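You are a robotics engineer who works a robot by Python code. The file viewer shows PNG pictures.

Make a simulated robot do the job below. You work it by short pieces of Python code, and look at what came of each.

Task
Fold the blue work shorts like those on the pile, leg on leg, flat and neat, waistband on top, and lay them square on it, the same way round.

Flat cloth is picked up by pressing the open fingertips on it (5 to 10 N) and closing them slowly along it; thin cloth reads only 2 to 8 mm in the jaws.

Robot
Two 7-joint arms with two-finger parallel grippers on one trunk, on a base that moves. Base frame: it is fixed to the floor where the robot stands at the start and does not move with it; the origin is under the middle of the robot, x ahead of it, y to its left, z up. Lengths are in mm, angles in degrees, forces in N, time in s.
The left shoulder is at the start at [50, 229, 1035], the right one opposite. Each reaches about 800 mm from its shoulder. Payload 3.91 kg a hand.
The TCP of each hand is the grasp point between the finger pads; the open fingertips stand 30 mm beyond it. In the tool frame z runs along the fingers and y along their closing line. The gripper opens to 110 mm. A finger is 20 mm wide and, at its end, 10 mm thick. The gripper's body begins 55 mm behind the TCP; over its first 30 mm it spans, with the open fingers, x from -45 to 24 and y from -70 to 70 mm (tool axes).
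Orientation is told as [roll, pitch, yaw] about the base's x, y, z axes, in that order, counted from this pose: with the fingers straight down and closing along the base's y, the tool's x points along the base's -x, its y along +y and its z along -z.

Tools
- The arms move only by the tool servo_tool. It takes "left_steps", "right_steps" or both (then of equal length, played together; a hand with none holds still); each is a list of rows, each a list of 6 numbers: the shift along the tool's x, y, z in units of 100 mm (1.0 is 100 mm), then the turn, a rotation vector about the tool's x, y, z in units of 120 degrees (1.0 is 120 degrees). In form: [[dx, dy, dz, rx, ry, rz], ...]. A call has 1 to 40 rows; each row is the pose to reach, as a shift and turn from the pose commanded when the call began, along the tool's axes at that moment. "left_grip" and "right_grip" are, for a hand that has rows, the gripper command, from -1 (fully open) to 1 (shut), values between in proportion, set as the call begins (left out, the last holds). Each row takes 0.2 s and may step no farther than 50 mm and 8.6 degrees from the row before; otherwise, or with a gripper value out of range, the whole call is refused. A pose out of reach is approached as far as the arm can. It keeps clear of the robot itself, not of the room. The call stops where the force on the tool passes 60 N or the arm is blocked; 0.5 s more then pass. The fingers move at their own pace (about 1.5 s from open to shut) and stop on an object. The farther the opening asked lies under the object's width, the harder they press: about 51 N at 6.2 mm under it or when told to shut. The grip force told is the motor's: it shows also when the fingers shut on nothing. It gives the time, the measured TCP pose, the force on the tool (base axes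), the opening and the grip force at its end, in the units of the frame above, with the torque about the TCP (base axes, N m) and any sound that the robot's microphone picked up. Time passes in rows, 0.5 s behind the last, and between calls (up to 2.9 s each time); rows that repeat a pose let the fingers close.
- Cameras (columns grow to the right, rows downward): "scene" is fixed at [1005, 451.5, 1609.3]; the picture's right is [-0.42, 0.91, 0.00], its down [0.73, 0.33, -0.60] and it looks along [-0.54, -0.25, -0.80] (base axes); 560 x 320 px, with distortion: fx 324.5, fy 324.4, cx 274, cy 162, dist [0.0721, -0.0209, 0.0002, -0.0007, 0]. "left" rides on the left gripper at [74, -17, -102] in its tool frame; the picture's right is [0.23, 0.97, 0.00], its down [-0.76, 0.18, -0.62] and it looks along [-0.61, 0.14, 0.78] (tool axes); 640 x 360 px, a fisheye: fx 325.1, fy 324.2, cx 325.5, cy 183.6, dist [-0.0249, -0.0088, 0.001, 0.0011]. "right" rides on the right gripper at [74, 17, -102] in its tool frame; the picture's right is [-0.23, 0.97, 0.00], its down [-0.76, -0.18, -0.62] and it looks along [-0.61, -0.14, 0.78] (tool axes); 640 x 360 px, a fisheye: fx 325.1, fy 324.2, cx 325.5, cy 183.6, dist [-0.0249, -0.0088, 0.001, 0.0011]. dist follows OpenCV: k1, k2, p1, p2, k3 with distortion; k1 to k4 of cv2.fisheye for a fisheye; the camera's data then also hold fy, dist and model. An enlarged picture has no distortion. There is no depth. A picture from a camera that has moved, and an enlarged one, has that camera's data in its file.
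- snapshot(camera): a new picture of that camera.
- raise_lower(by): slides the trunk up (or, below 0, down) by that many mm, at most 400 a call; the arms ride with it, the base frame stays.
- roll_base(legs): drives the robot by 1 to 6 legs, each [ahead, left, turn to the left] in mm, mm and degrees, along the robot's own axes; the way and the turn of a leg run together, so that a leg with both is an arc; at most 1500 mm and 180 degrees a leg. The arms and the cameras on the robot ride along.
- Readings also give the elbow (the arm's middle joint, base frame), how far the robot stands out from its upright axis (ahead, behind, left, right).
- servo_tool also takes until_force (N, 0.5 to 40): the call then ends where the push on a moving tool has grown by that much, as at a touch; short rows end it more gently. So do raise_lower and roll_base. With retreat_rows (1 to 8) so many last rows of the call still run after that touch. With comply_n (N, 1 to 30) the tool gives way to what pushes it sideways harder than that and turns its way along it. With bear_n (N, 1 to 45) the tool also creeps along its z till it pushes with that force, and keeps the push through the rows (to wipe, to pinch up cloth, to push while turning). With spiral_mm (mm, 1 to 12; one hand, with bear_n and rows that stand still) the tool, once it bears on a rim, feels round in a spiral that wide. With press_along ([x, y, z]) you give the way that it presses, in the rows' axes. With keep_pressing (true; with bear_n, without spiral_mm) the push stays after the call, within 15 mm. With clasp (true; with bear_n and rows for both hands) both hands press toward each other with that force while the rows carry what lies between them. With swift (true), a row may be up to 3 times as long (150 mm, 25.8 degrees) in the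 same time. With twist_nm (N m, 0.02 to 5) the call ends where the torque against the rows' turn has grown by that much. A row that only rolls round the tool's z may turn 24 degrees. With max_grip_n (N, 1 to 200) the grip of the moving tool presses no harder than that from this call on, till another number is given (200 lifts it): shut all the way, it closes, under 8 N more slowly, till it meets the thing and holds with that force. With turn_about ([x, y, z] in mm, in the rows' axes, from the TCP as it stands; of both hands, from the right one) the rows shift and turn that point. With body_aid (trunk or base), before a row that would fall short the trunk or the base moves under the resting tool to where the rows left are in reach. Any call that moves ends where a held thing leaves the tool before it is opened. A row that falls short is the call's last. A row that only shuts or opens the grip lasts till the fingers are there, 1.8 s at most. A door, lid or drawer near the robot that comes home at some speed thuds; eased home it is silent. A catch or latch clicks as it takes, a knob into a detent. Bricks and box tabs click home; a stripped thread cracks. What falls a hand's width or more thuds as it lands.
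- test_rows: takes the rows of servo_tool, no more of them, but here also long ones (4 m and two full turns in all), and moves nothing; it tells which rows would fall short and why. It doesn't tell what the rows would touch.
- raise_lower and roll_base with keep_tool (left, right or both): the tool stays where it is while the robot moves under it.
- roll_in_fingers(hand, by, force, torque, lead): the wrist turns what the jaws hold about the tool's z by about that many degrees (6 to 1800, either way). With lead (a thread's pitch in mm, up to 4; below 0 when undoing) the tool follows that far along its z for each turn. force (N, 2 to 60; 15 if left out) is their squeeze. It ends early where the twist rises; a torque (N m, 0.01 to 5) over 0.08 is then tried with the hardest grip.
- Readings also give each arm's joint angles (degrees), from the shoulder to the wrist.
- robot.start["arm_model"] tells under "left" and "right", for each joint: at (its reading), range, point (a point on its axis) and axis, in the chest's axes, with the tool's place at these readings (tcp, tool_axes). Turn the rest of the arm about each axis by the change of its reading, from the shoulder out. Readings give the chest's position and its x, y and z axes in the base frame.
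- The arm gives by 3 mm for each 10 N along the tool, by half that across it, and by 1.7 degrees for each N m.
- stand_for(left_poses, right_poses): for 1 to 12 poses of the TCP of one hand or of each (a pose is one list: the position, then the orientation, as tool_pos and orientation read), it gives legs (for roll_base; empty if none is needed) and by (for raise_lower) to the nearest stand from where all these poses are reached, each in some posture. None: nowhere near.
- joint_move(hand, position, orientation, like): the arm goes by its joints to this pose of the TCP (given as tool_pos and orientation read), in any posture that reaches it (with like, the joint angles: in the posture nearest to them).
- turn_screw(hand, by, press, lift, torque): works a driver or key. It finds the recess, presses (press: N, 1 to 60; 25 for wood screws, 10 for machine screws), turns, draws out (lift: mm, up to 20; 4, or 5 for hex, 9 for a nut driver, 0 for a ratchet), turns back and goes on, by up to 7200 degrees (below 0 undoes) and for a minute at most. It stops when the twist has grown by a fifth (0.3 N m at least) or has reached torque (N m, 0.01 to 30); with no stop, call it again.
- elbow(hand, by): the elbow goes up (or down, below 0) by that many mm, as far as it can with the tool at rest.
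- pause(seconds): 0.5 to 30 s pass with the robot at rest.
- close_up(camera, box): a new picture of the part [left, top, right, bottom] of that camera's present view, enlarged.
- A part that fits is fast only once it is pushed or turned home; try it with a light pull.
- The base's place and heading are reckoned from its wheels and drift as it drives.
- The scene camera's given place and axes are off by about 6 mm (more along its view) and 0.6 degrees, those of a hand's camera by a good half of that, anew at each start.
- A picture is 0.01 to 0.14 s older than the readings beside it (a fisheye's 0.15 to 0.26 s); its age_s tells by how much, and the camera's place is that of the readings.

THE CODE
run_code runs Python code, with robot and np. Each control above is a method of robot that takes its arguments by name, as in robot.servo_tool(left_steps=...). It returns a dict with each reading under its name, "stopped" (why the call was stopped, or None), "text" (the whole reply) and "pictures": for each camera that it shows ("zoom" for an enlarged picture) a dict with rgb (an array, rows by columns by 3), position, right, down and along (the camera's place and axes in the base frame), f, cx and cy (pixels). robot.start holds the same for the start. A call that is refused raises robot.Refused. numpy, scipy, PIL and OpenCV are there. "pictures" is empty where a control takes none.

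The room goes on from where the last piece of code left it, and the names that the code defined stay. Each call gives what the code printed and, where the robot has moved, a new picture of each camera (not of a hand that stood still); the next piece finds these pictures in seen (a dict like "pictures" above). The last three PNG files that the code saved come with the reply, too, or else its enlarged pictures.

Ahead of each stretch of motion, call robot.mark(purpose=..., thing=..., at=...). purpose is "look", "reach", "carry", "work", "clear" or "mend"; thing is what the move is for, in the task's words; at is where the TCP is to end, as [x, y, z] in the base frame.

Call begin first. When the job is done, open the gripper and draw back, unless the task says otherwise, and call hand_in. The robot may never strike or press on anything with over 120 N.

Request:
begin()

```text
The code runs in /workdir/runs/start0.
time: 0.0
left_tool_pos: [420.6, 354.5, 1069.1]
left_orientation: [0.2, 0.4, 0.4]
left_force: [0.0, 0.0, 0.0]
left_moment: [0.0, 0.0, 0.0]
left_finger_gap: 110.0
left_grip_force: 0.2
left_joint angles: [-19.7, 132.2, 31.0, 92.2, 129.5, -93.1, 22.4]
left_elbow: [138.9, 452.0, 1232.2]
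right_tool_pos: [414.2, -1.7, 1142.0]
right_orientation: [0.0, 0.1, 0.4]
right_force: [0.0, 0.0, 0.0]
right_moment: [0.0, 0.0, 0.0]
right_finger_gap: 110.0
right_grip_force: 0.0
right_joint angles: [143.3, 5.8, -112.9, 70.0, -35.8, 97.2, -123.9]
right_elbow: [242.1, -242.1, 1279.1]
trunk travel left (down, up): [-255.0, 248.0]
robot x, y, heading: [-2.8, 0.1, 0.0]
stands out: [470.0, 300.0, 520.0, 310.0]
chest position: [0.1, 0.0, 1034.8]
chest axes: [[1.0, 0.0, 0.0], [0.0, 1.0, 0.0], [0.0, 0.0, 1.0]]
at 0 s; pictures: scene, right, left
```

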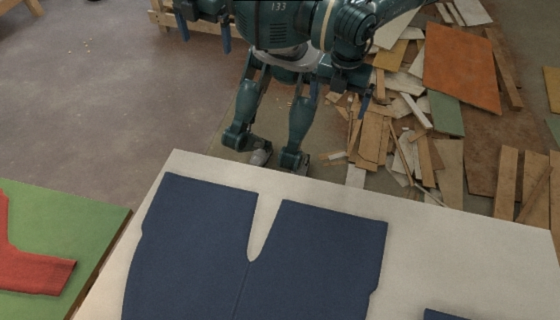

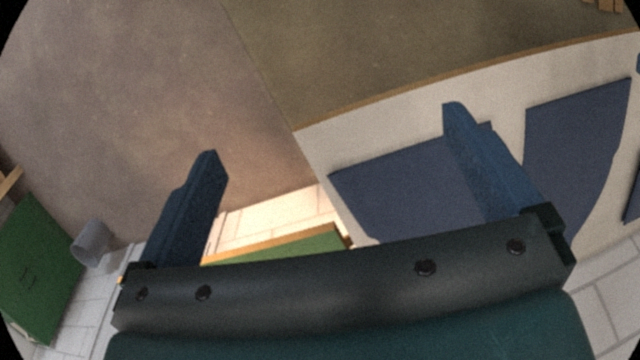

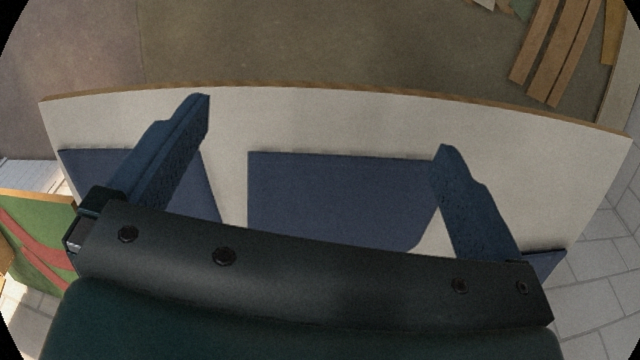

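```python
import json
print({k:(v if k not in('pictures','text') else None) for k,v in robot.start.items()})
for c,p in robot.start['pictures'].items():
    print(c,{k:v for k,v in p.items() if k!='rgb'})
from PIL import Image
for c,p in robot.start['pictures'].items():
    im=Image.fromarray(p['rgb']); im=im.resize((im.width*2+400,int(im.height*(im.width*2+400)/im.width)),Image.LANCZOS); im.save(c+'0.png')
```

```text
{'stopped': None, 'text': None, 'time': 0.0, 'left_tool_pos': [420.6, 354.5, 1069.1], 'left_orientation': [0.2, 0.4, 0.4], 'left_force': [0.0, 0.0, 0.0], 'left_moment': [0.0, 0.0, 0.0], 'left_finger_gap': 110.0, 'left_grip_force': 0.2, 'left_joint angles': [-19.7, 132.2, 31.0, 92.2, 129.5, -93.1, 22.4], 'left_elbow': [138.9, 452.0, 1232.2], 'right_tool_pos': [414.2, -1.7, 1142.0], 'right_orientation': [0.0, 0.1, 0.4], 'right_force': [0.0, 0.0, 0.0], 'right_moment': [0.0, 0.0, 0.0], 'right_finger_gap': 110.0, 'right_grip_force': 0.0, 'right_joint angles': [143.3, 5.8, -112.9, 70.0, -35.8, 97.2, -123.9], 'right_elbow': [242.1, -242.1, 1279.1], 'trunk travel left (down, up)': [-255.0, 248.0], 'robot x, y, heading': [-2.8, 0.1, 0.0], 'stands out': [470.0, 300.0, 520.0, 310.0], 'chest position': [0.1, 0.0, 1034.8], 'chest axes': [[1.0, 0.0, 0.0], [0.0, 1.0, 0.0], [0.0, 0.0, 1.0]], 'pictures': None, 'arm_model': {'left': {'at': [-19.67, 132.22, 31.01, 92.17, 129.45, -93.07, 22.44], 'range': [[-66.0, 170.0], [-23.0, 147.0], [-147.0, 147.0], [2.0, 144.0], [-164.0, 164.0], [-115.0, 115.0], [-172.0, 172.0]], 'point': [[50.0, 164.6, 0.0], [50.0, 229.0, 0.0], [71.0, 297.9, 58.8], [138.8, 451.7, 197.6], [233.0, 430.3, 214.7], [422.0, 354.0, 224.2], [421.6, 354.2, 169.2]], 'axis': [[0.0, -1.0, 0.0], [0.9416, 0.0, -0.3367], [-0.2262, -0.7406, -0.6327], [0.2714, 0.5759,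 -0.7712], [-0.9263, 0.374, -0.0466], [-0.3744, -0.9273, -0.0002], [0.0063, -0.0028, 1.0]], 'slides': [False, False, False, False, False, False, False], 'tcp': [420.7, 354.5, 34.2], 'tool_axes': [[-0.9999, -0.0079, 0.0063], [-0.0078, 1.0, 0.0028], [-0.0063, 0.0028, -1.0]]}, 'right': {'at': [143.27, 5.76, -112.86, 70.02, -35.81, 97.18, -123.89], 'range': [[-66.0, 170.0], [-23.0, 147.0], [-147.0, 147.0], [2.0, 144.0], [-164.0, 164.0], [-115.0, 115.0], [-172.0, 172.0]], 'point': [[50.0, -164.6, 0.0], [50.0, -229.0, 0.0], [105.3, -238.3, 74.2], [241.8, -241.8, 244.0], [303.1, -170.5, 272.0], [414.8, -1.7, 297.2], [414.7, -1.7, 242.2]], 'axis': [[0.0, -1.0, 0.0], [0.8015, 0.0, -0.598], [0.595, -0.1003, 0.7974], [-0.7152, 0.3865, 0.5823], [0.5479, 0.8274, 0.1237], [-0.8339, 0.5519, 0.002], [-0.0023, 0.0001, -1.0]], 'slides': [False, False, False, False, False, False, False], 'tcp': [414.4, -1.7, 107.2], 'tool_axes': [[-1.0, -0.0069, 0.0023], [-0.0069, 1.0, 0.0001], [-0.0023, 0.0001, -1.0]]}}}
scene {'position': array([1005. ,  451.5, 1609.3]), 'right': array([-0.4167,  0.9091,  0.    ]), 'down': array([ 0.7282,  0.3338, -0.5985]), 'along': array([-0.5441, -0.2494, -0.8011]), 'f': 324.5, 'cx': 274.0, 'cy': 162.0, 'fy': 324.4, 'dist': array([ 0.0721, -0.0209,  0.0002, -0.0007,  0.    ]), 'model': 'radial', 'age_s': 0.044}
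right {'position': array([ 341.4,   15.1, 1243.5]), 'right': array([ 0.2213,  0.9752, -0.0016]), 'down': array([ 0.7645, -0.1724,  0.6212]), 'along': array([ 0.6054, -0.1388, -0.7837]), 'f': 325.1, 'cx': 325.5, 'cy': 183.6, 'fy': 324.2, 'dist': array([-0.0249, -0.0088,  0.001 ,  0.0011]), 'model': 'fisheye', 'age_s': 0.19}
left {'position': array([ 347.2,  336.1, 1172. ]), 'right': array([-0.2338,  0.9723,  0.0031]), 'down': array([0.7644, 0.1818, 0.6185]), 'along': array([ 0.6008,  0.1469, -0.7858]), 'f': 325.1, 'cx': 325.5, 'cy': 183.6, 'fy': 324.2, 'dist': array([-0.0249, -0.0088,  0.001 ,  0.0011]), 'model': 'fisheye', 'age_s': 0.225}
at 0 s; pictures: scene0.png, right0.png, left0.png
```

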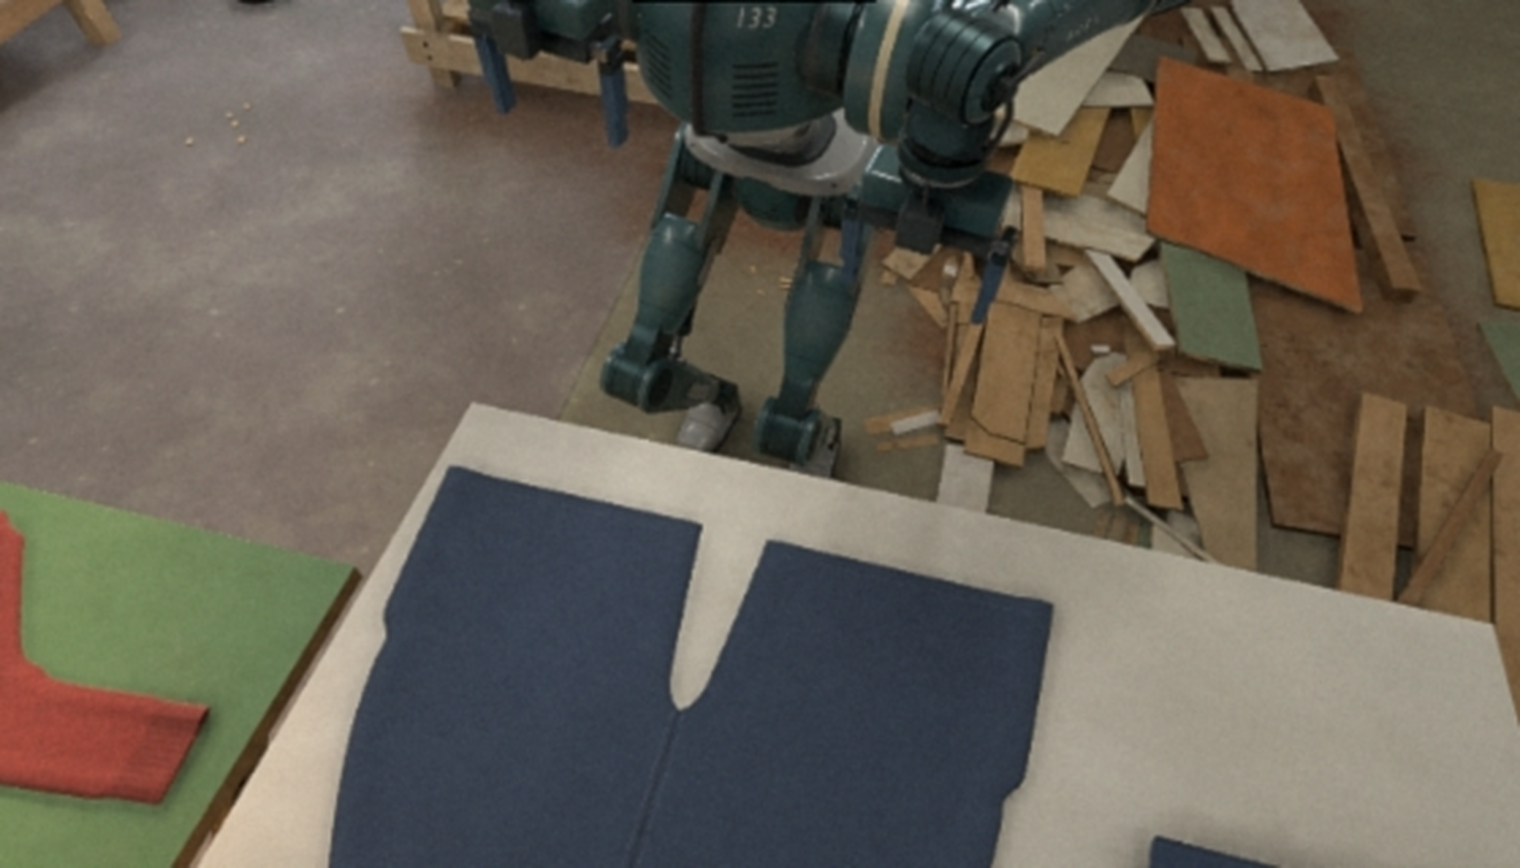

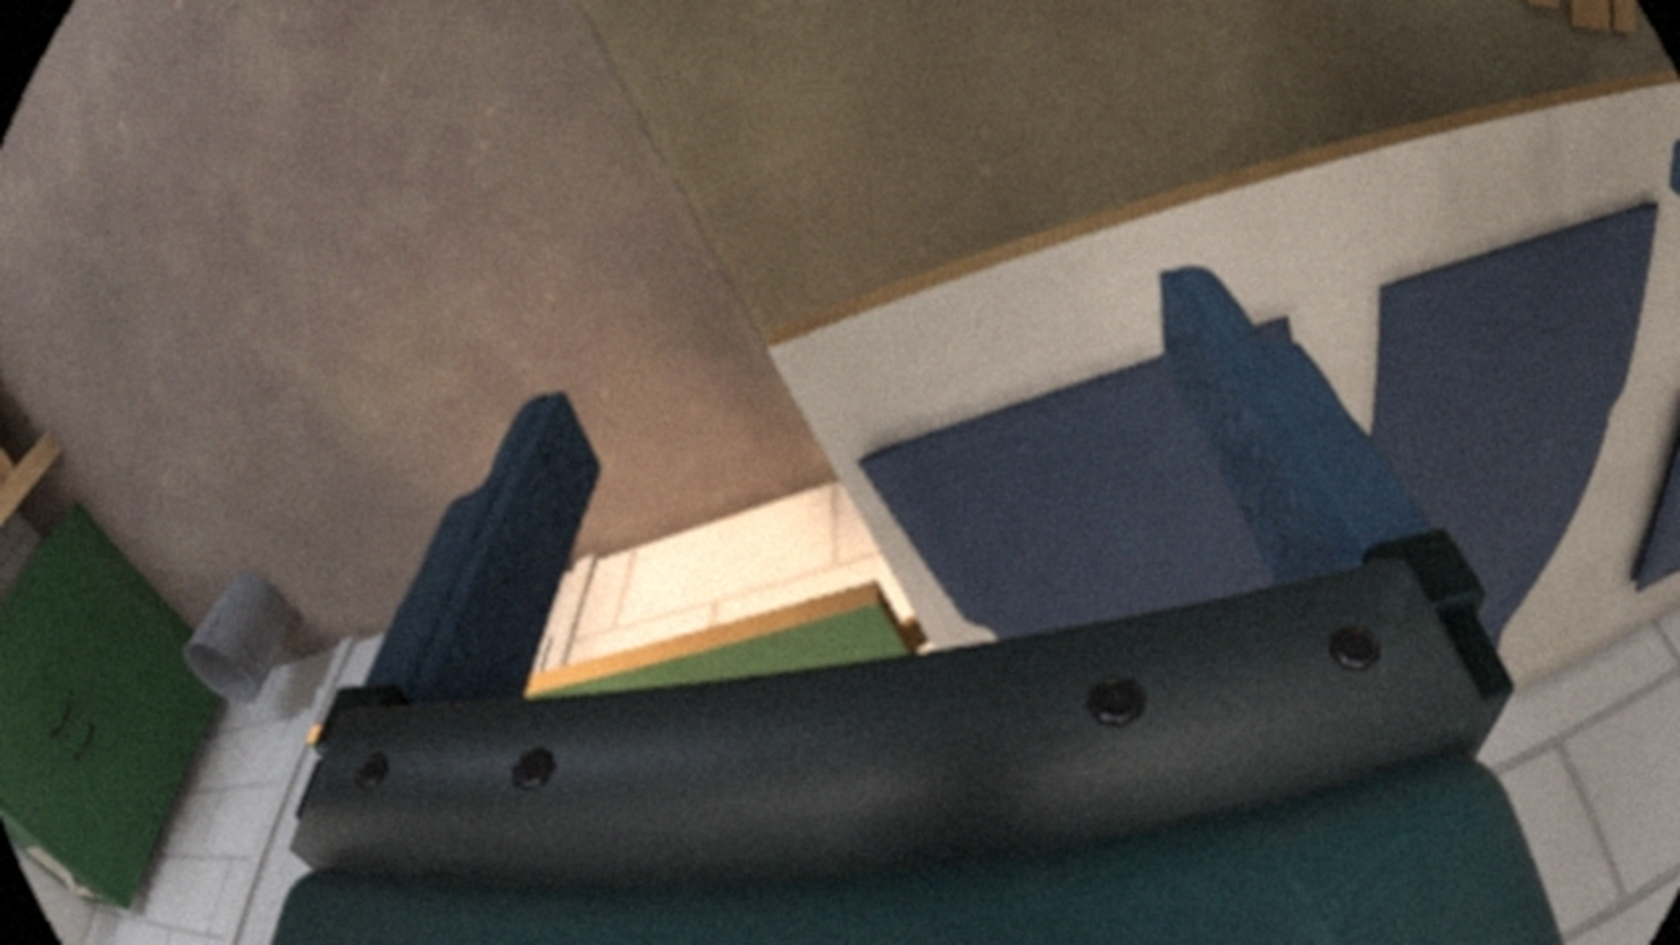

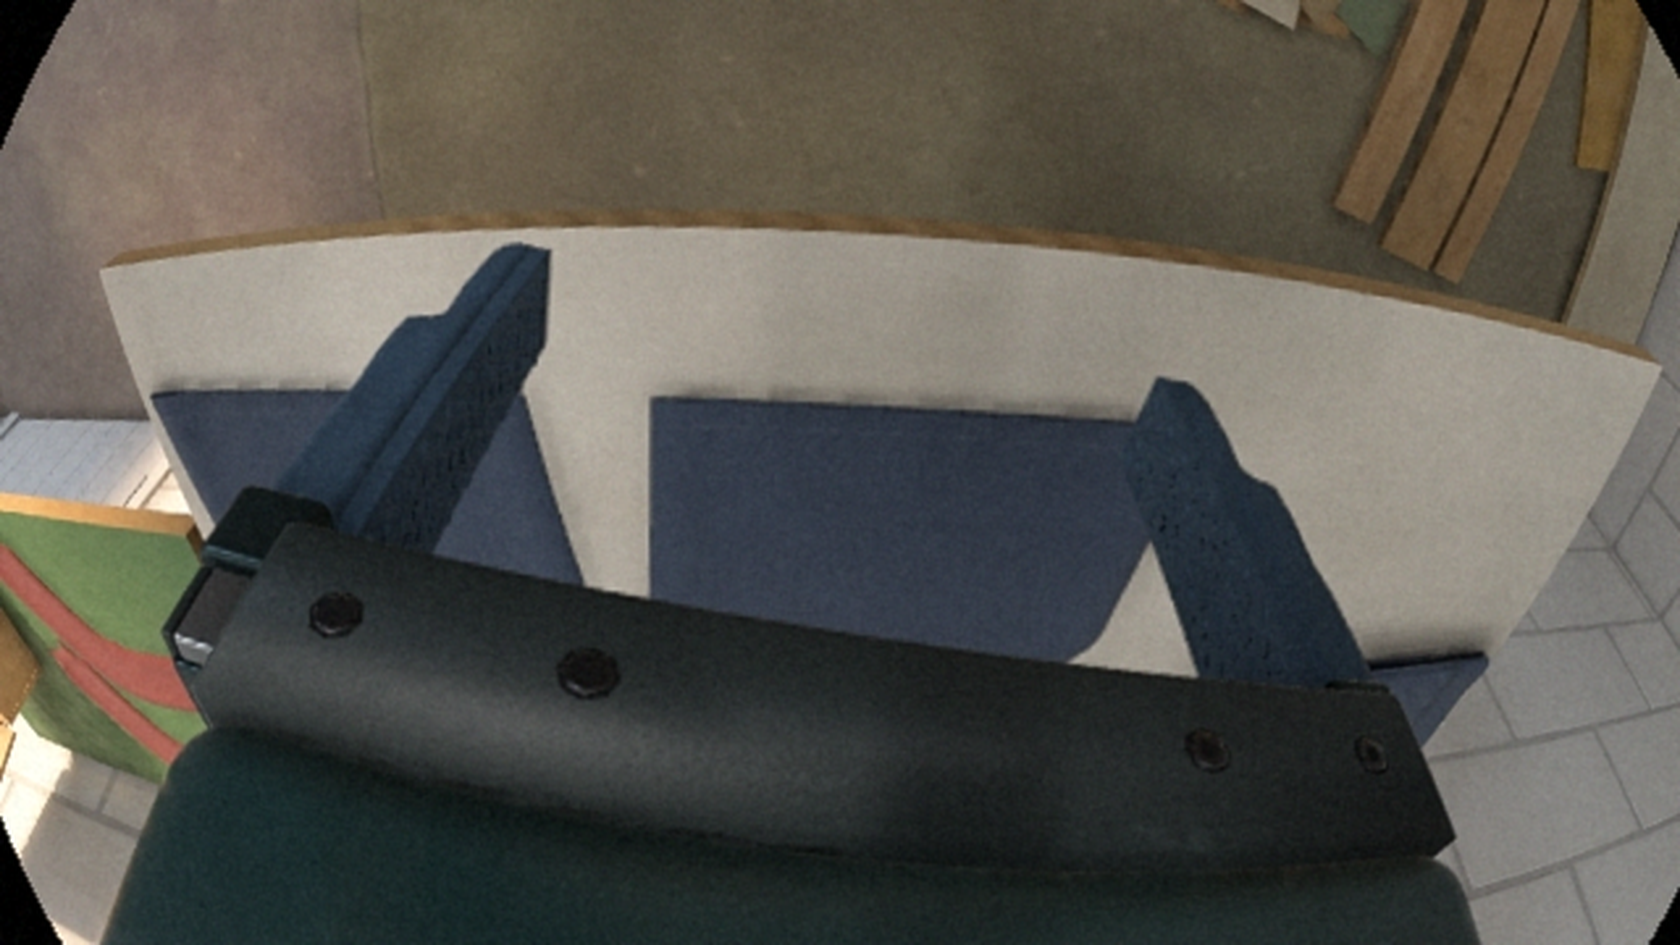

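```python
import cv2
from scipy.spatial.transform import Rotation as Rot
from PIL import Image, ImageDraw
def Kof(p): return np.array([[p['f'],0,p['cx']],[0,p.get('fy',p['f']),p['cy']],[0,0,1.]])
def Rof(p): return np.array([p['right'],p['down'],p['along']],float)
def ray(p,u,v):
    pt=np.array([[[u,v]]],float); m=p.get('model')
    if m=='fisheye': n=cv2.fisheye.undistortPoints(pt,Kof(p),np.array(p['dist'],float))[0,0]
    elif m=='radial': n=cv2.undistortPoints(pt,Kof(p),np.array(p['dist'],float))[0,0]
    else: n=np.array([(u-p['cx'])/p['f'],(v-p['cy'])/p.get('fy',p['f'])])
    d=Rof(p).T@np.array([n[0],n[1],1.]); return np.array(p['position'],float),d/np.linalg.norm(d)
def onz(p,u,v,z):
    o,d=ray(p,u,v); return o+d*(z-o[2])/d[2]
def proj(p,X):
    X=np.asarray(X,float); sh=X.shape[:-1]
    c=(X.reshape(-1,3)-np.array(p['position']))@Rof(p).T
    m=p.get('model'); fy=p.get('fy',p['f'])
    if m=='fisheye':
        r=np.hypot(c[:,0],c[:,1])+1e-9; th=np.arctan2(r,c[:,2]); k=p['dist']
        td=th*(1+k[0]*th**2+k[1]*th**4+k[2]*th**6+k[3]*th**8)
        x=c[:,0]/r*td; y=c[:,1]/r*td; bad=th>1.4
    else:
        x=c[:,0]/c[:,2]; y=c[:,1]/c[:,2]; bad=(c[:,2]<=0)
        if m=='radial':
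            k=p['dist']; r2=x*x+y*y; s=1+k[0]*r2+k[1]*r2**2+k[4]*r2**3; bad|=r2>1.8
            x,y=x*s+2*k[2]*x*y+k[3]*(r2+2*x*x), y*s+k[2]*(r2+2*y*y)+2*k[3]*x*y
    uv=np.stack([x*p['f']+p['cx'],y*fy+p['cy']],1); uv[bad]=-1000
    return uv.reshape(sh+(2,))
def tri(obs):
    A=np.zeros((3,3));b=np.zeros(3);rs=[ray(*o) for o in obs]
    for o,d in rs:
        M=np.eye(3)-np.outer(d,d);A+=M;b+=M@o
    X=np.linalg.solve(A,b)
    return X.round(1),[round(float(np.linalg.norm(np.cross(X-o,d))),1) for o,d in rs]
def ortho(p,z,x0,x1,y0,y1,s=1.0,grid=50,gain=1.0,name=None):
    # picture: up=+x, left=+y
    xs=np.arange(x1,x0,-1/s); ys=np.arange(y1,y0,-1/s)
    X,Y=np.meshgrid(xs,ys,indexing='ij')
    uv=proj(p,np.stack([X,Y,np.full_like(X,z)],-1)).astype(np.float32)
    im=cv2.remap(p['rgb'],uv[...,0],uv[...,1],cv2.INTER_CUBIC)
    im=np.clip(im.astype(float)*gain,0,255).astype(np.uint8)
    if name:
        I=Image.fromarray(im);D=ImageDraw.Draw(I,'RGBA')
        if grid:
            for x in range(int(np.ceil(x0/grid))*grid,int(x1),grid):
                D.line([(0,(x1-x)*s),(I.width,(x1-x)*s)],fill=(255,255,0,60)); D.text((2,(x1-x)*s),str(x),fill=(255,0,0,255))
            for y in range(int(np.ceil(y0/grid))*grid,int(y1),grid):
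                D.line([((y1-y)*s,0),((y1-y)*s,I.height)],fill=(255,255,0,60)); D.text(((y1-y)*s+1,2),str(y),fill=(255,0,0,255))
        I.save(name)
    return im
P=robot.start['pictures'];S0,R0,L0=P['scene'],P['right'],P['left']
ks=560/1520;kh=640/1680
def sc(k,u,v): return ((u+.5)*k-.5,(v+.5)*k-.5)
print('table corner R',tri([(S0,*sc(ks,472,403)),(R0,*sc(kh,769,347)),(L0,*sc(kh,101,269))]))
print('table corner L',tri([(S0,*sc(ks,1493,625)),(L0,*sc(kh,1661,366))]))
print('hem R outer',tri([(S0,*sc(ks,449,465)),(R0,*sc(kh,860,461)),(L0,*sc(kh,151,396))]))
print('hem R inner',tri([(S0,*sc(ks,702,524)),(R0,*sc(kh,1286,317))]))
print('hem L inner',tri([(S0,*sc(ks,767,540)),(R0,*sc(kh,1381,287)),(L0,*sc(kh,651,398))]))
print('hem L outer',tri([(S0,*sc(ks,1053,604)),(R0,*sc(kh,1657,204))]))
print('pile corner',tri([(S0,*sc(ks,1156,836)),(R0,*sc(kh,1633,580))]))
```

```text
table corner R (array([558.7, -85.9, 826.3]), [8.8, 1.5, 7.6])
table corner L (array([379.4, 927.1, 826. ]), [1.7, 1.7])
hem R outer (array([643. , -52.7, 833.5]), [9.1, 1.7, 7.6])
hem R inner (array([592.9, 215.4, 833.5]), [0.8, 0.8])
hem L inner (array([581.9, 286.7, 830.2]), [4.3, 1.1, 5.1])
hem L outer (array([534.8, 558.4, 834. ]), [2.0, 2.0])
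pile corner (array([789.7, 594.8, 955.1]), [56.8, 56.8])
at 0 s; pictures: none, as the robot has not moved
```

```python
ortho(S0,830,300,1300,-300,1100,1.0,100,1.3,'o1.png')
ortho(R0,830,300,1300,-300,1100,1.0,100,1.3,'o2.png')
ortho(L0,830,300,1300,-300,1100,1.0,100,1.3,'o3.png')
```

```text
at 0 s; pictures: o1.png, o2.png, o3.png
```

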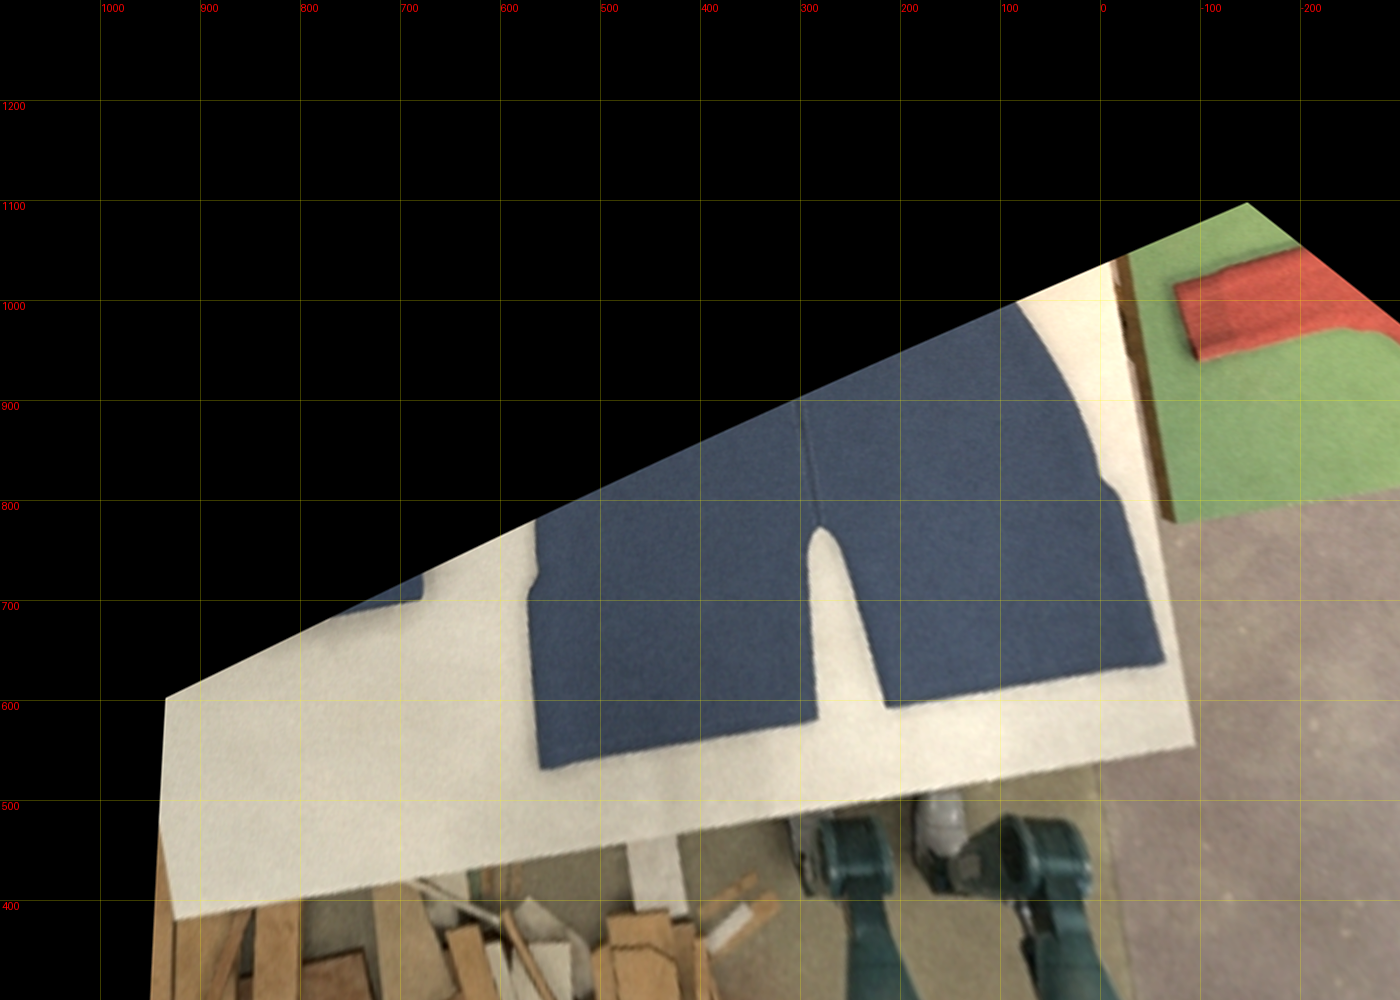

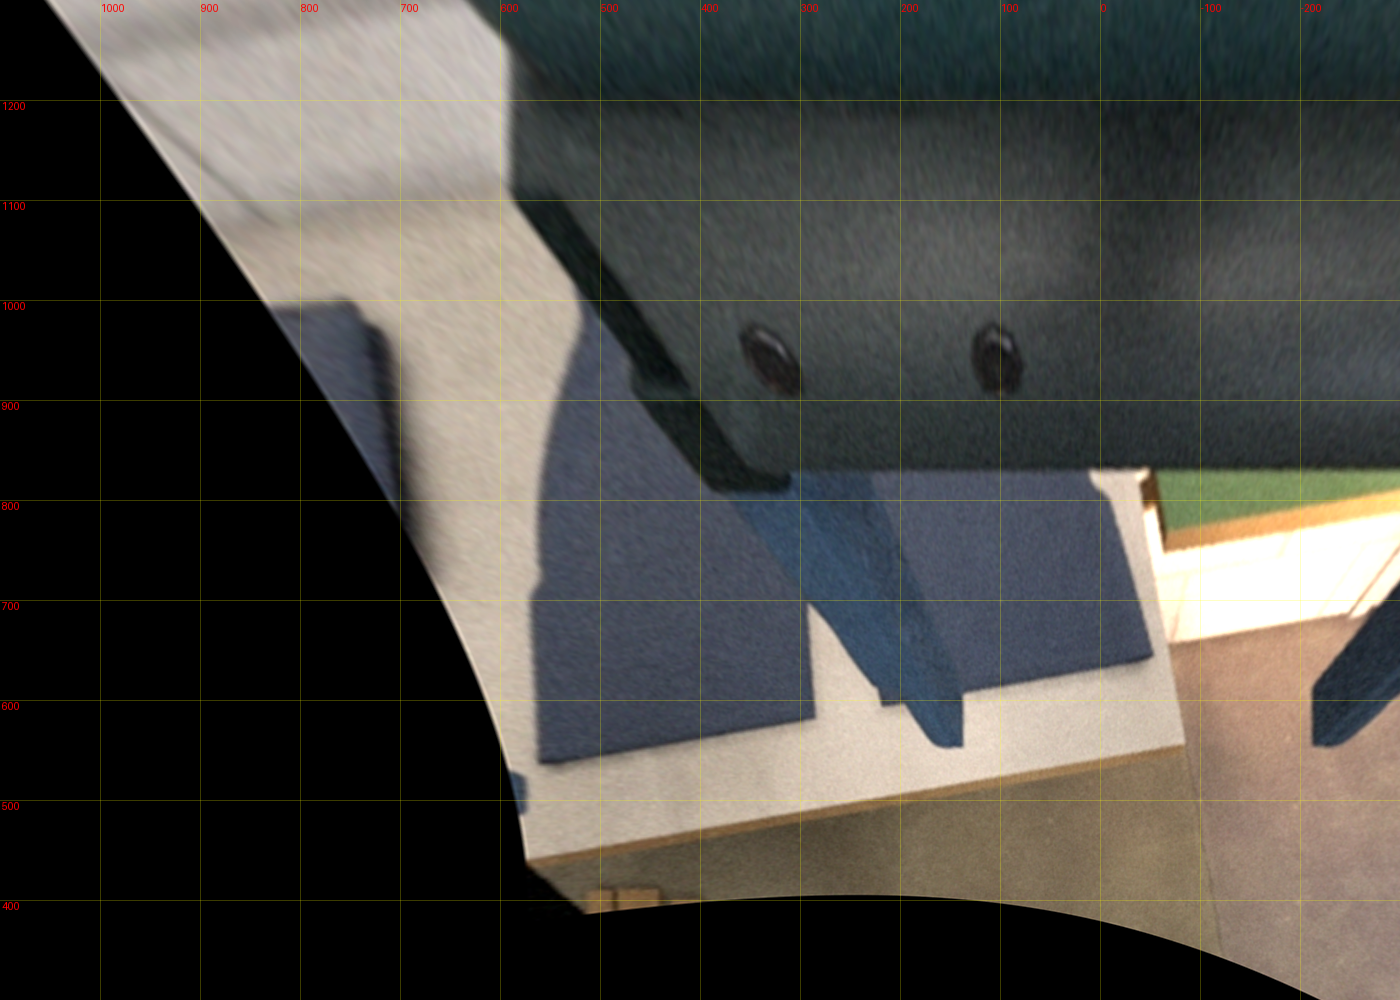

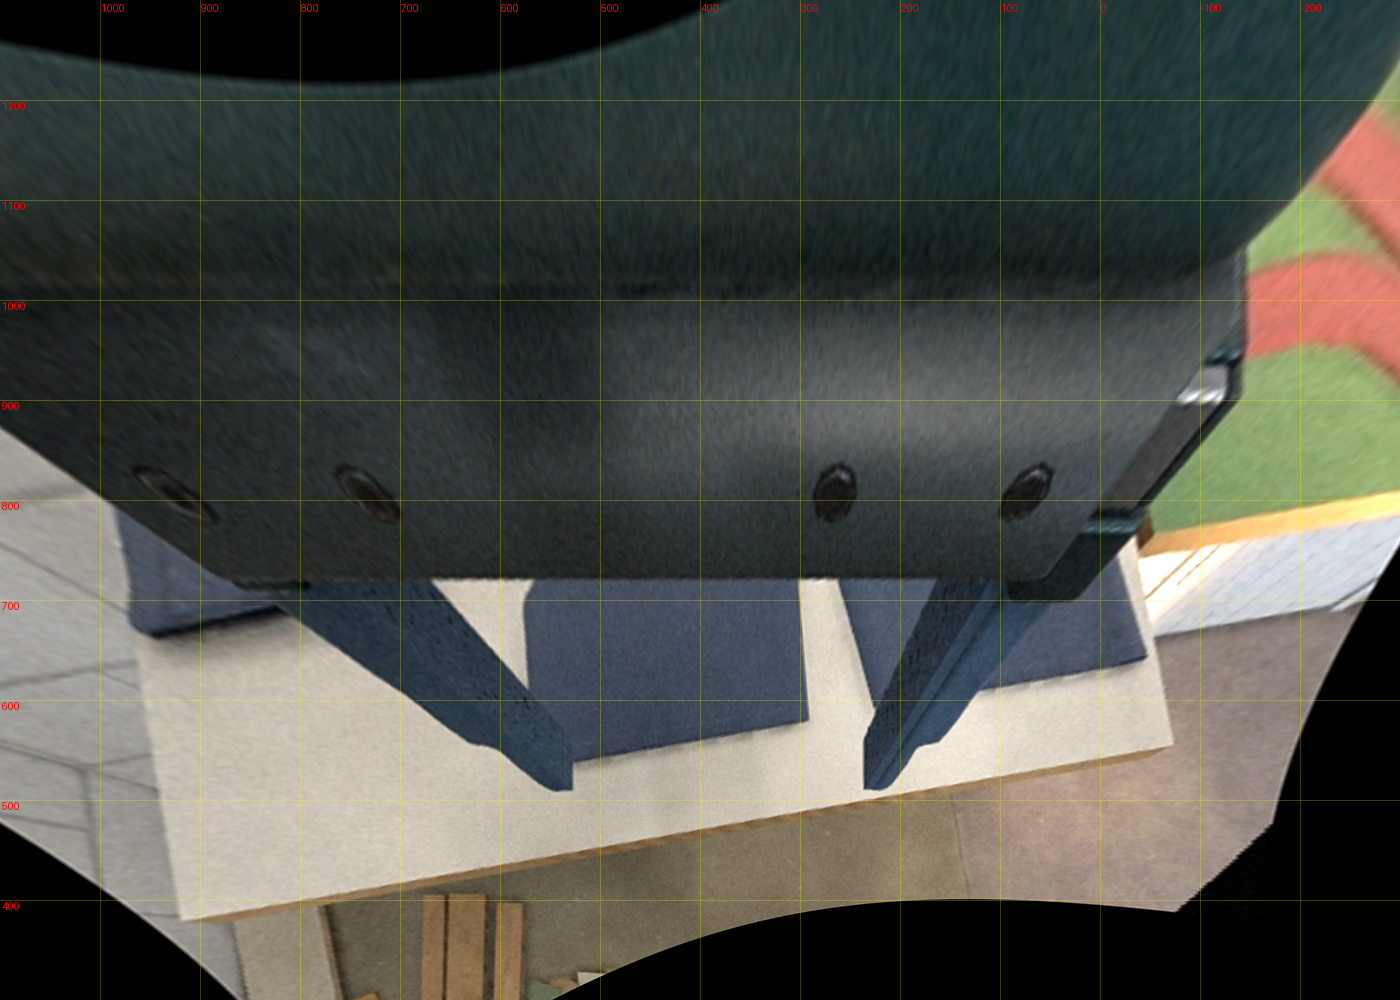

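```python
r=robot.close_up(camera='scene',box=[190,0,400,190])
def ony(p,u,v,y):
    o,d=ray(p,u,v); return (o+d*(y-o[1])/d[1]).round()
for nm,(u,v) in dict(kneeR=(635,375),kneeL=(787,432),footR=(700,435),chest=(690,60),waist=(740,175),hipR=(680,240),hipL=(820,290)).items():
    print(nm,[ony(S0,*sc(ks,u,v),y) for y in (-130,-100,0,100,130)])
print(onz(S0,*sc(ks,700,435),30))
```

```text
kneeR [array([ 184., -130.,  473.]), array([ 226., -100.,  531.]), array([368.,   0., 727.]), array([509., 100., 922.]), array([551., 130., 981.])]
kneeL [array([-585., -130., -605.]), array([-503., -100., -491.]), array([-230.,    0., -110.]), array([ 44., 100., 271.]), array([126., 130., 385.])]
footR [array([ -26., -130.,   51.]), array([  27., -100.,  131.]), array([204.,   0., 399.]), array([382., 100., 667.]), array([435., 130., 748.])]
chest [array([ -73., -130.,  900.]), array([ -18., -100.,  937.]), array([ 168.,    0., 1059.]), array([ 353.,  100., 1181.]), array([ 409.,  130., 1217.])]
waist [array([-244., -130.,  588.]), array([-179., -100.,  641.]), array([ 36.,   0., 817.]), array([250., 100., 992.]), array([ 315.,  130., 1045.])]
hipR [array([  -3., -130.,  621.]), array([  49., -100.,  672.]), array([222.,   0., 842.]), array([ 395.,  100., 1012.]), array([ 447.,  130., 1063.])]
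hipL [array([-785., -130., -168.]), array([-693., -100.,  -77.]), array([-385.,    0.,  229.]), array([-77., 100., 535.]), array([ 15., 130., 626.])]
[ -40.10957201 -137.78606599   30.        ]
at 0 s; pictures: 002_zoom.png
```

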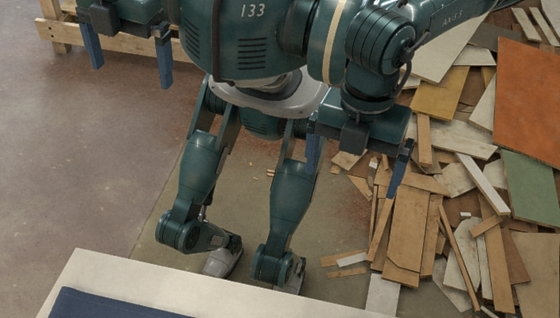

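```python
ortho(S0,10,-1200,1200,-1000,1800,0.45,200,1.3,'o1.png')
ortho(L0,10,-1200,1600,-1000,1800,0.45,200,1.3,'o2.png')
ortho(R0,10,-1200,1600,-1000,1800,0.45,200,1.3,'o3.png')
```

```text
at 0 s; pictures: o1.png, o2.png, o3.png
```

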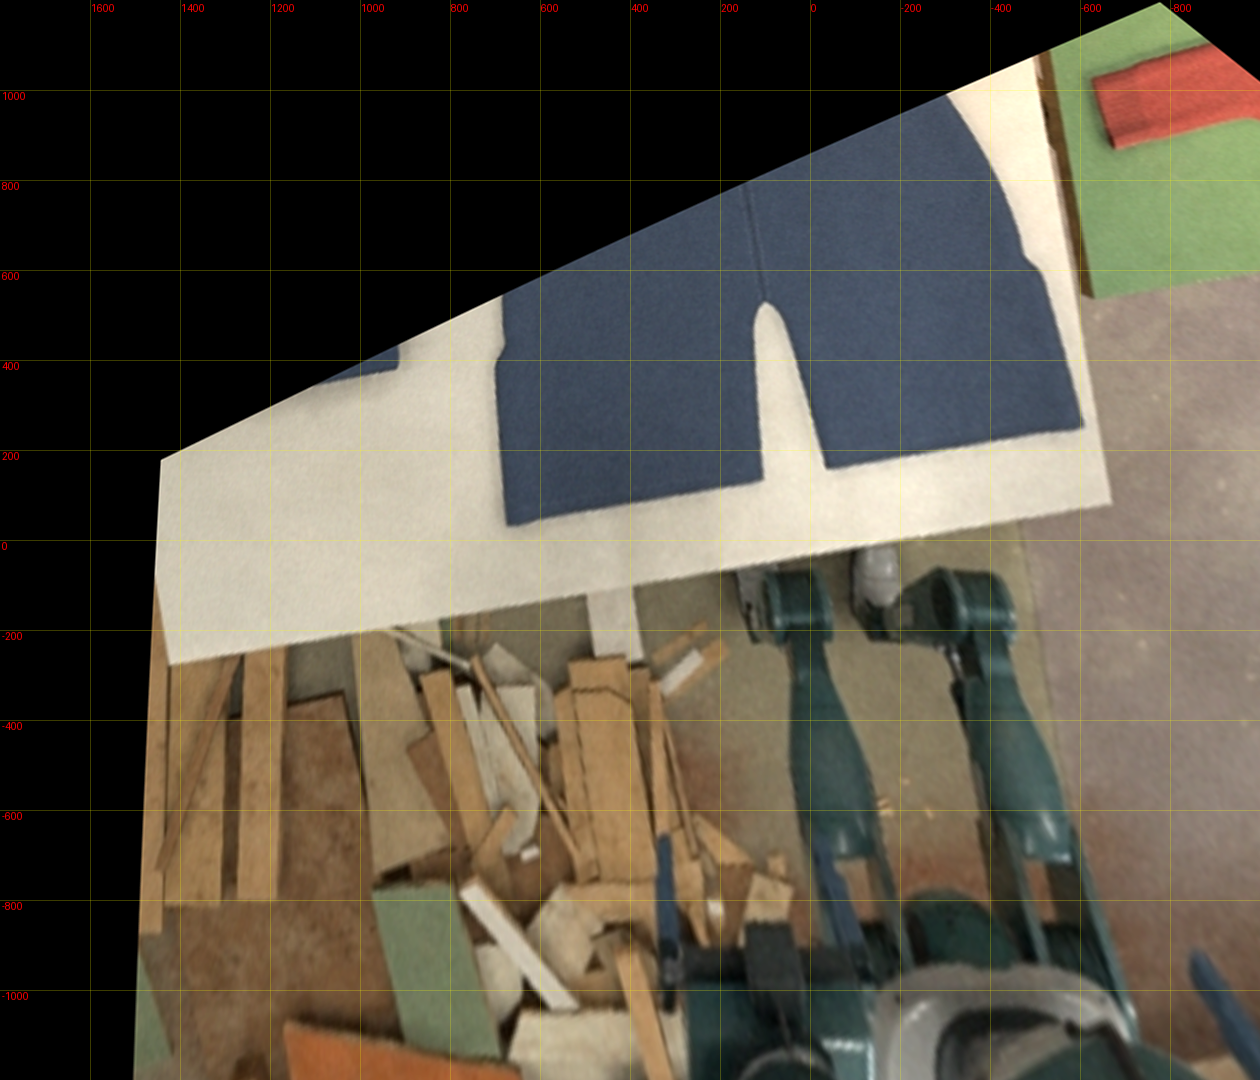

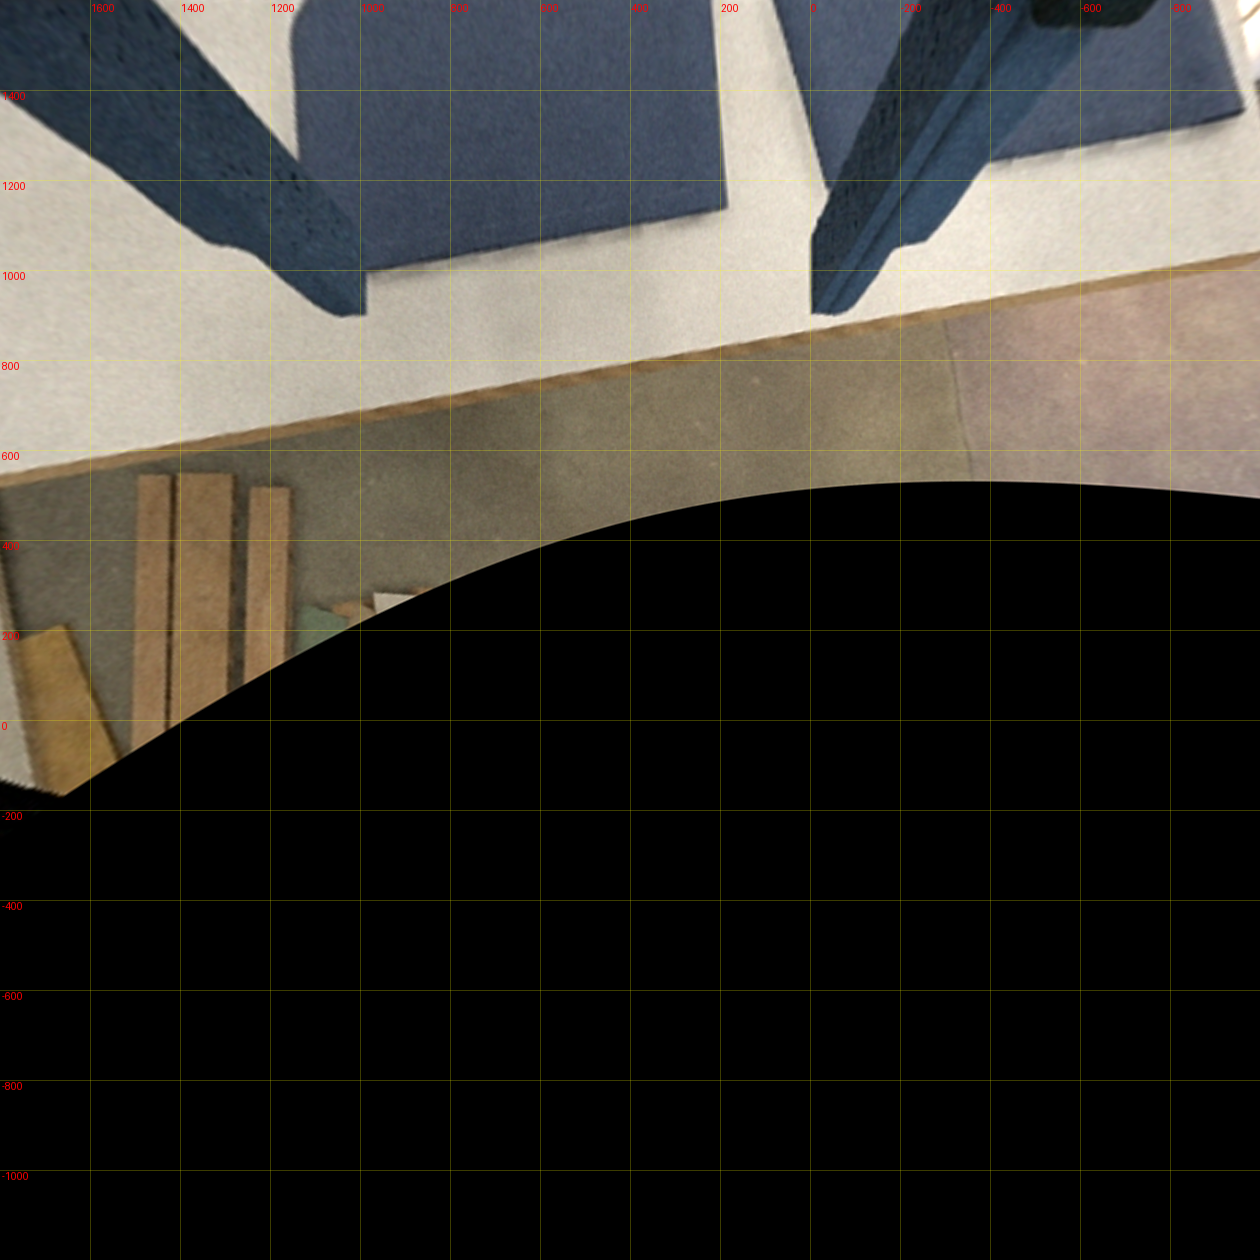

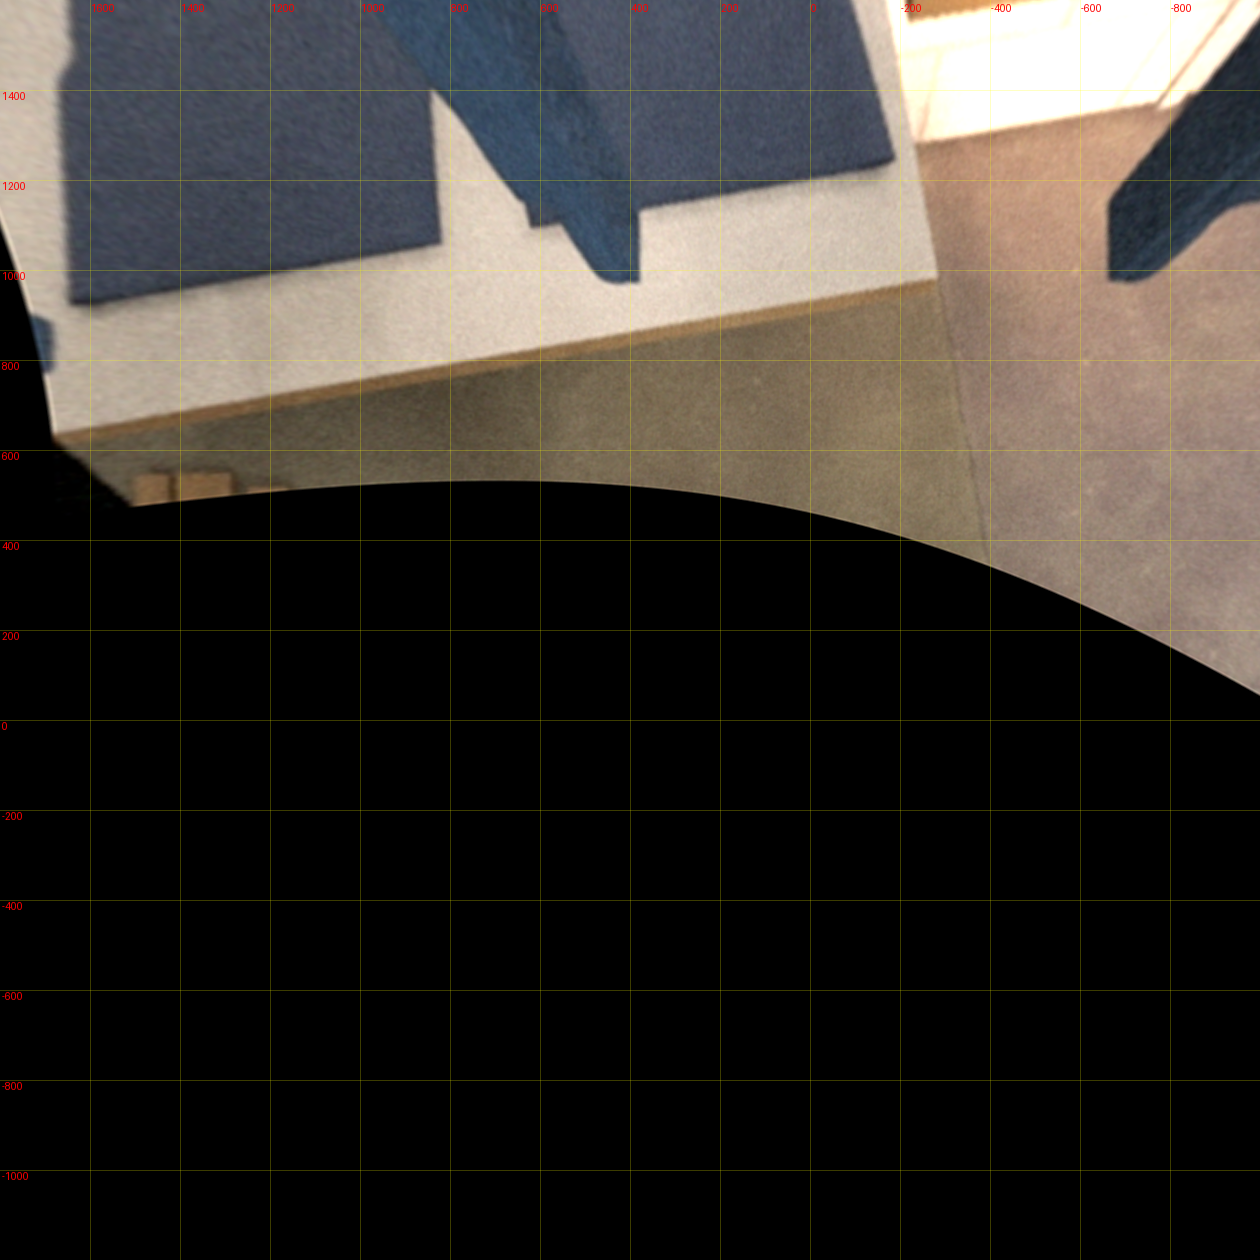

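```python
from scipy.optimize import least_squares
AM=robot.start['arm_model']
R_DOWN=np.diag([-1.,1,-1])
def ori2R(o): return Rot.from_euler('xyz',o,degrees=True).as_matrix()@R_DOWN
def R2ori(R): return Rot.from_matrix(R@R_DOWN.T).as_euler('xyz',degrees=True)
def rod(a,t):
    K=np.array([[0,-a[2],a[1]],[a[2],0,-a[0]],[-a[1],a[0],0]]);return np.eye(3)+np.sin(t)*K+(1-np.cos(t))*K@K
MD={h:dict(at=np.array(AM[h]['at']),rng=np.array(AM[h]['range']),pt=np.array(AM[h]['point']),ax=np.array([np.array(a)/np.linalg.norm(a) for a in AM[h]['axis']]),tcp=np.array(AM[h]['tcp']),T=np.array(AM[h]['tool_axes']).T) for h in('left','right')}
def fk(h,q):
    m=MD[h];R=np.eye(3);t=np.zeros(3);pts=[];axs=[]
    for i in range(7):
        pts.append(R@m['pt'][i]+t);axs.append(R@m['ax'][i])
        Ri=rod(m['ax'][i],np.radians(q[i]-m['at'][i]));t=t+R@(m['pt'][i]-Ri@m['pt'][i]);R=R@Ri
    return R@m['tcp']+t,R@m['T'],np.array(pts),np.array(axs)
def ik(h,p,R,q0,it=60):
    m=MD[h];q=np.array(q0,float);lo=m['rng'][:,0]+2;hi=m['rng'][:,1]-2
    for k in range(it):
        P_,R_,pts,axs=fk(h,q)
        e=np.r_[p-P_,200*Rot.from_matrix(R@R_.T).as_rotvec()]
        if np.linalg.norm(e)<0.5:break
        J=np.vstack([np.cross(axs,P_-pts).T,200*axs.T])
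        for _ in range(3):
            dq=J.T@np.linalg.solve(J@J.T+400*np.eye(6),e)
            blk=((q<=lo)&(dq<0))|((q>=hi)&(dq>0))
            if not blk.any():break
            J[:,blk]=0
        dq=np.degrees(dq);dq*=min(1,15/np.abs(dq).max());q=np.clip(q+dq,lo,hi)
    return q,np.linalg.norm(e)
for h in MD:
    _,_,pts,_=fk(h,MD[h]['at']);print(np.linalg.norm(pts[3]-pts[1]),np.linalg.norm(pts[5]-pts[3]),np.linalg.norm(pts[5]-MD[h]['tcp']))
    for x in (550,600,630,660,700):
        print(h,x,ik(h,np.array([x,229*(1 if h=='left' else -1),-175.]),R_DOWN,MD[h]['at'],200))
# table frame
TH=np.radians(10.0);TO=np.array([557.,-85.]);EU=np.array([np.cos(TH),np.sin(TH)]);EV=np.array([-np.sin(TH),np.cos(TH)])
def T2B(u,v,z=None):
    q=TO+u*EU+v*EV; return q if z is None else np.array([q[0],q[1],z])
def B2T(X): 
    d=np.asarray(X)[:2]-TO; return np.array([d@EU,d@EV]+list(np.asarray(X)[2:]))
print(B2T([0,0]))
for pose in ([*T2B(560,110),860,0,0,10],[*T2B(560,540),860,0,0,10]):
    print(robot.stand_for(right_poses=[pose])['text'])
print(robot.stand_for(right_poses=[[*T2B(560,110),860,0,0,10],[*T2B(560,540),860,0,0,10]],left_poses=[[*T2B(110,40),860,0,0,10],[*T2B(110,610),860,0,0,10]])['text'])
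```

```text
310.6871255781288 300.75752692160506 190.00510519457103
left 550 (array([-64.        , 145.        ,  51.41414955,  82.52918225,
       114.95859097, -69.06605055,  36.2364779 ]), np.float64(13.697449474365914))
left 600 (array([-64.        , 145.        ,  50.31381107,  78.34898407,
       116.11030381, -64.14409291,  31.94322913]), np.float64(44.78071042556897))
left 630 (array([-64.        , 145.        ,  49.66301467,  76.34467949,
       116.64657104, -61.00963641,  29.88570113]), np.float64(64.32684748409699))
left 660 (array([-64.        , 145.        ,  49.022624  ,  74.63693082,
       117.09519474, -57.81787213,  28.13582742]), np.float64(84.47596768429577))
left 700 (array([-64.        , 145.        ,  48.19871961,  72.72798642,
       117.58048422, -53.58067885,  26.19536247]), np.float64(112.21979193527545))
310.6236951682856 300.67798389639376 190.00042105216505
right 550 (array([ 116.45775648,   29.99160868, -132.66620531,   77.69473081,
        -59.77318189,   69.47638935, -146.57956195]), np.float64(0.03193287510757933))
right 600 (array([ 109.83339743,   23.08397704, -130.09524392,   59.28199171,
        -56.8584851 ,   74.0733841 , -155.10094054]), np.float64(0.178131303604009))
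right 630 (array([ 104.83141932,   17.35441758, -128.50060422,   44.2818135 ,
        -55.20692677,   78.24689551, -161.65541955]), np.float64(0.07026740022024706))
right 660 (array([  91.59621313,    9.53565473,  -91.07872012,   19.4270938 ,
        -88.78383601,   90.9181683 , -170.        ]), np.float64(1.6175679144358035))
right 700 (array([  91.42696307,    7.72392852,  -91.08186063,   16.27328499,
        -90.05327399,   85.42486437, -170.        ]), np.float64(29.961679490394378))
[-533.77782333  180.43069397]
legs: [[375.0, 75.0, 0.0], [0.0, 0.0, 90.0]]
by: -100.0
legs: [[300.0, 450.0, 0.0], [0.0, 0.0, 90.0]]
by: -100.0
legs: None
by: None
at 0 s; pictures: scene
```

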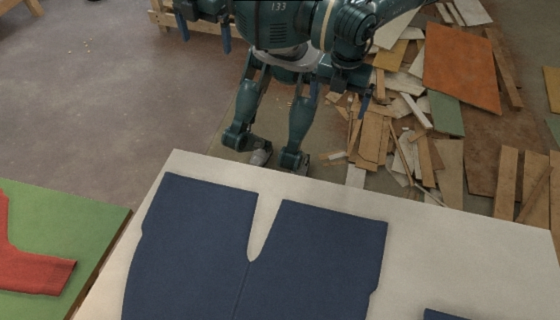

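```python
def standq(**k):
    r=robot.stand_for(**k)
    if r.get('legs') is None: return None
    x,y,h=robot.start['robot x, y, heading']
    for a,l,t in r['legs']:
        x+=a*np.cos(np.radians(h))-l*np.sin(np.radians(h)); y+=a*np.sin(np.radians(h))+l*np.cos(np.radians(h)); h+=t
    return B2T([x,y]).round(),h-10,r['by']
for u in (300,400,450,480,510,540,570,600):
    print(u,standq(left_poses=[[*T2B(u,480),860,0,0,10]],right_poses=[[*T2B(u,180),860,0,0,10]]))
for u in (500,540,580,620,660,700):
    print(u,standq(right_poses=[[*T2B(u,330),860,0,0,10]]))
```

```text
300 (array([-189.,  424.]), -10.0, 0.0)
400 (array([-141.,  264.]), 5.0, 0.0)
450 (array([-141.,  264.]), 5.0, 0.0)
480 None
510 None
540 None
570 None
600 None
500 (array([-189.,  424.]), 50.0, -100.0)
540 (array([-154.,  190.]), 80.0, -100.0)
580 (array([-154.,  190.]), 80.0, -100.0)
620 (array([-154.,  190.]), 80.0, -100.0)
660 None
700 None
at 0 s; pictures: scene
```

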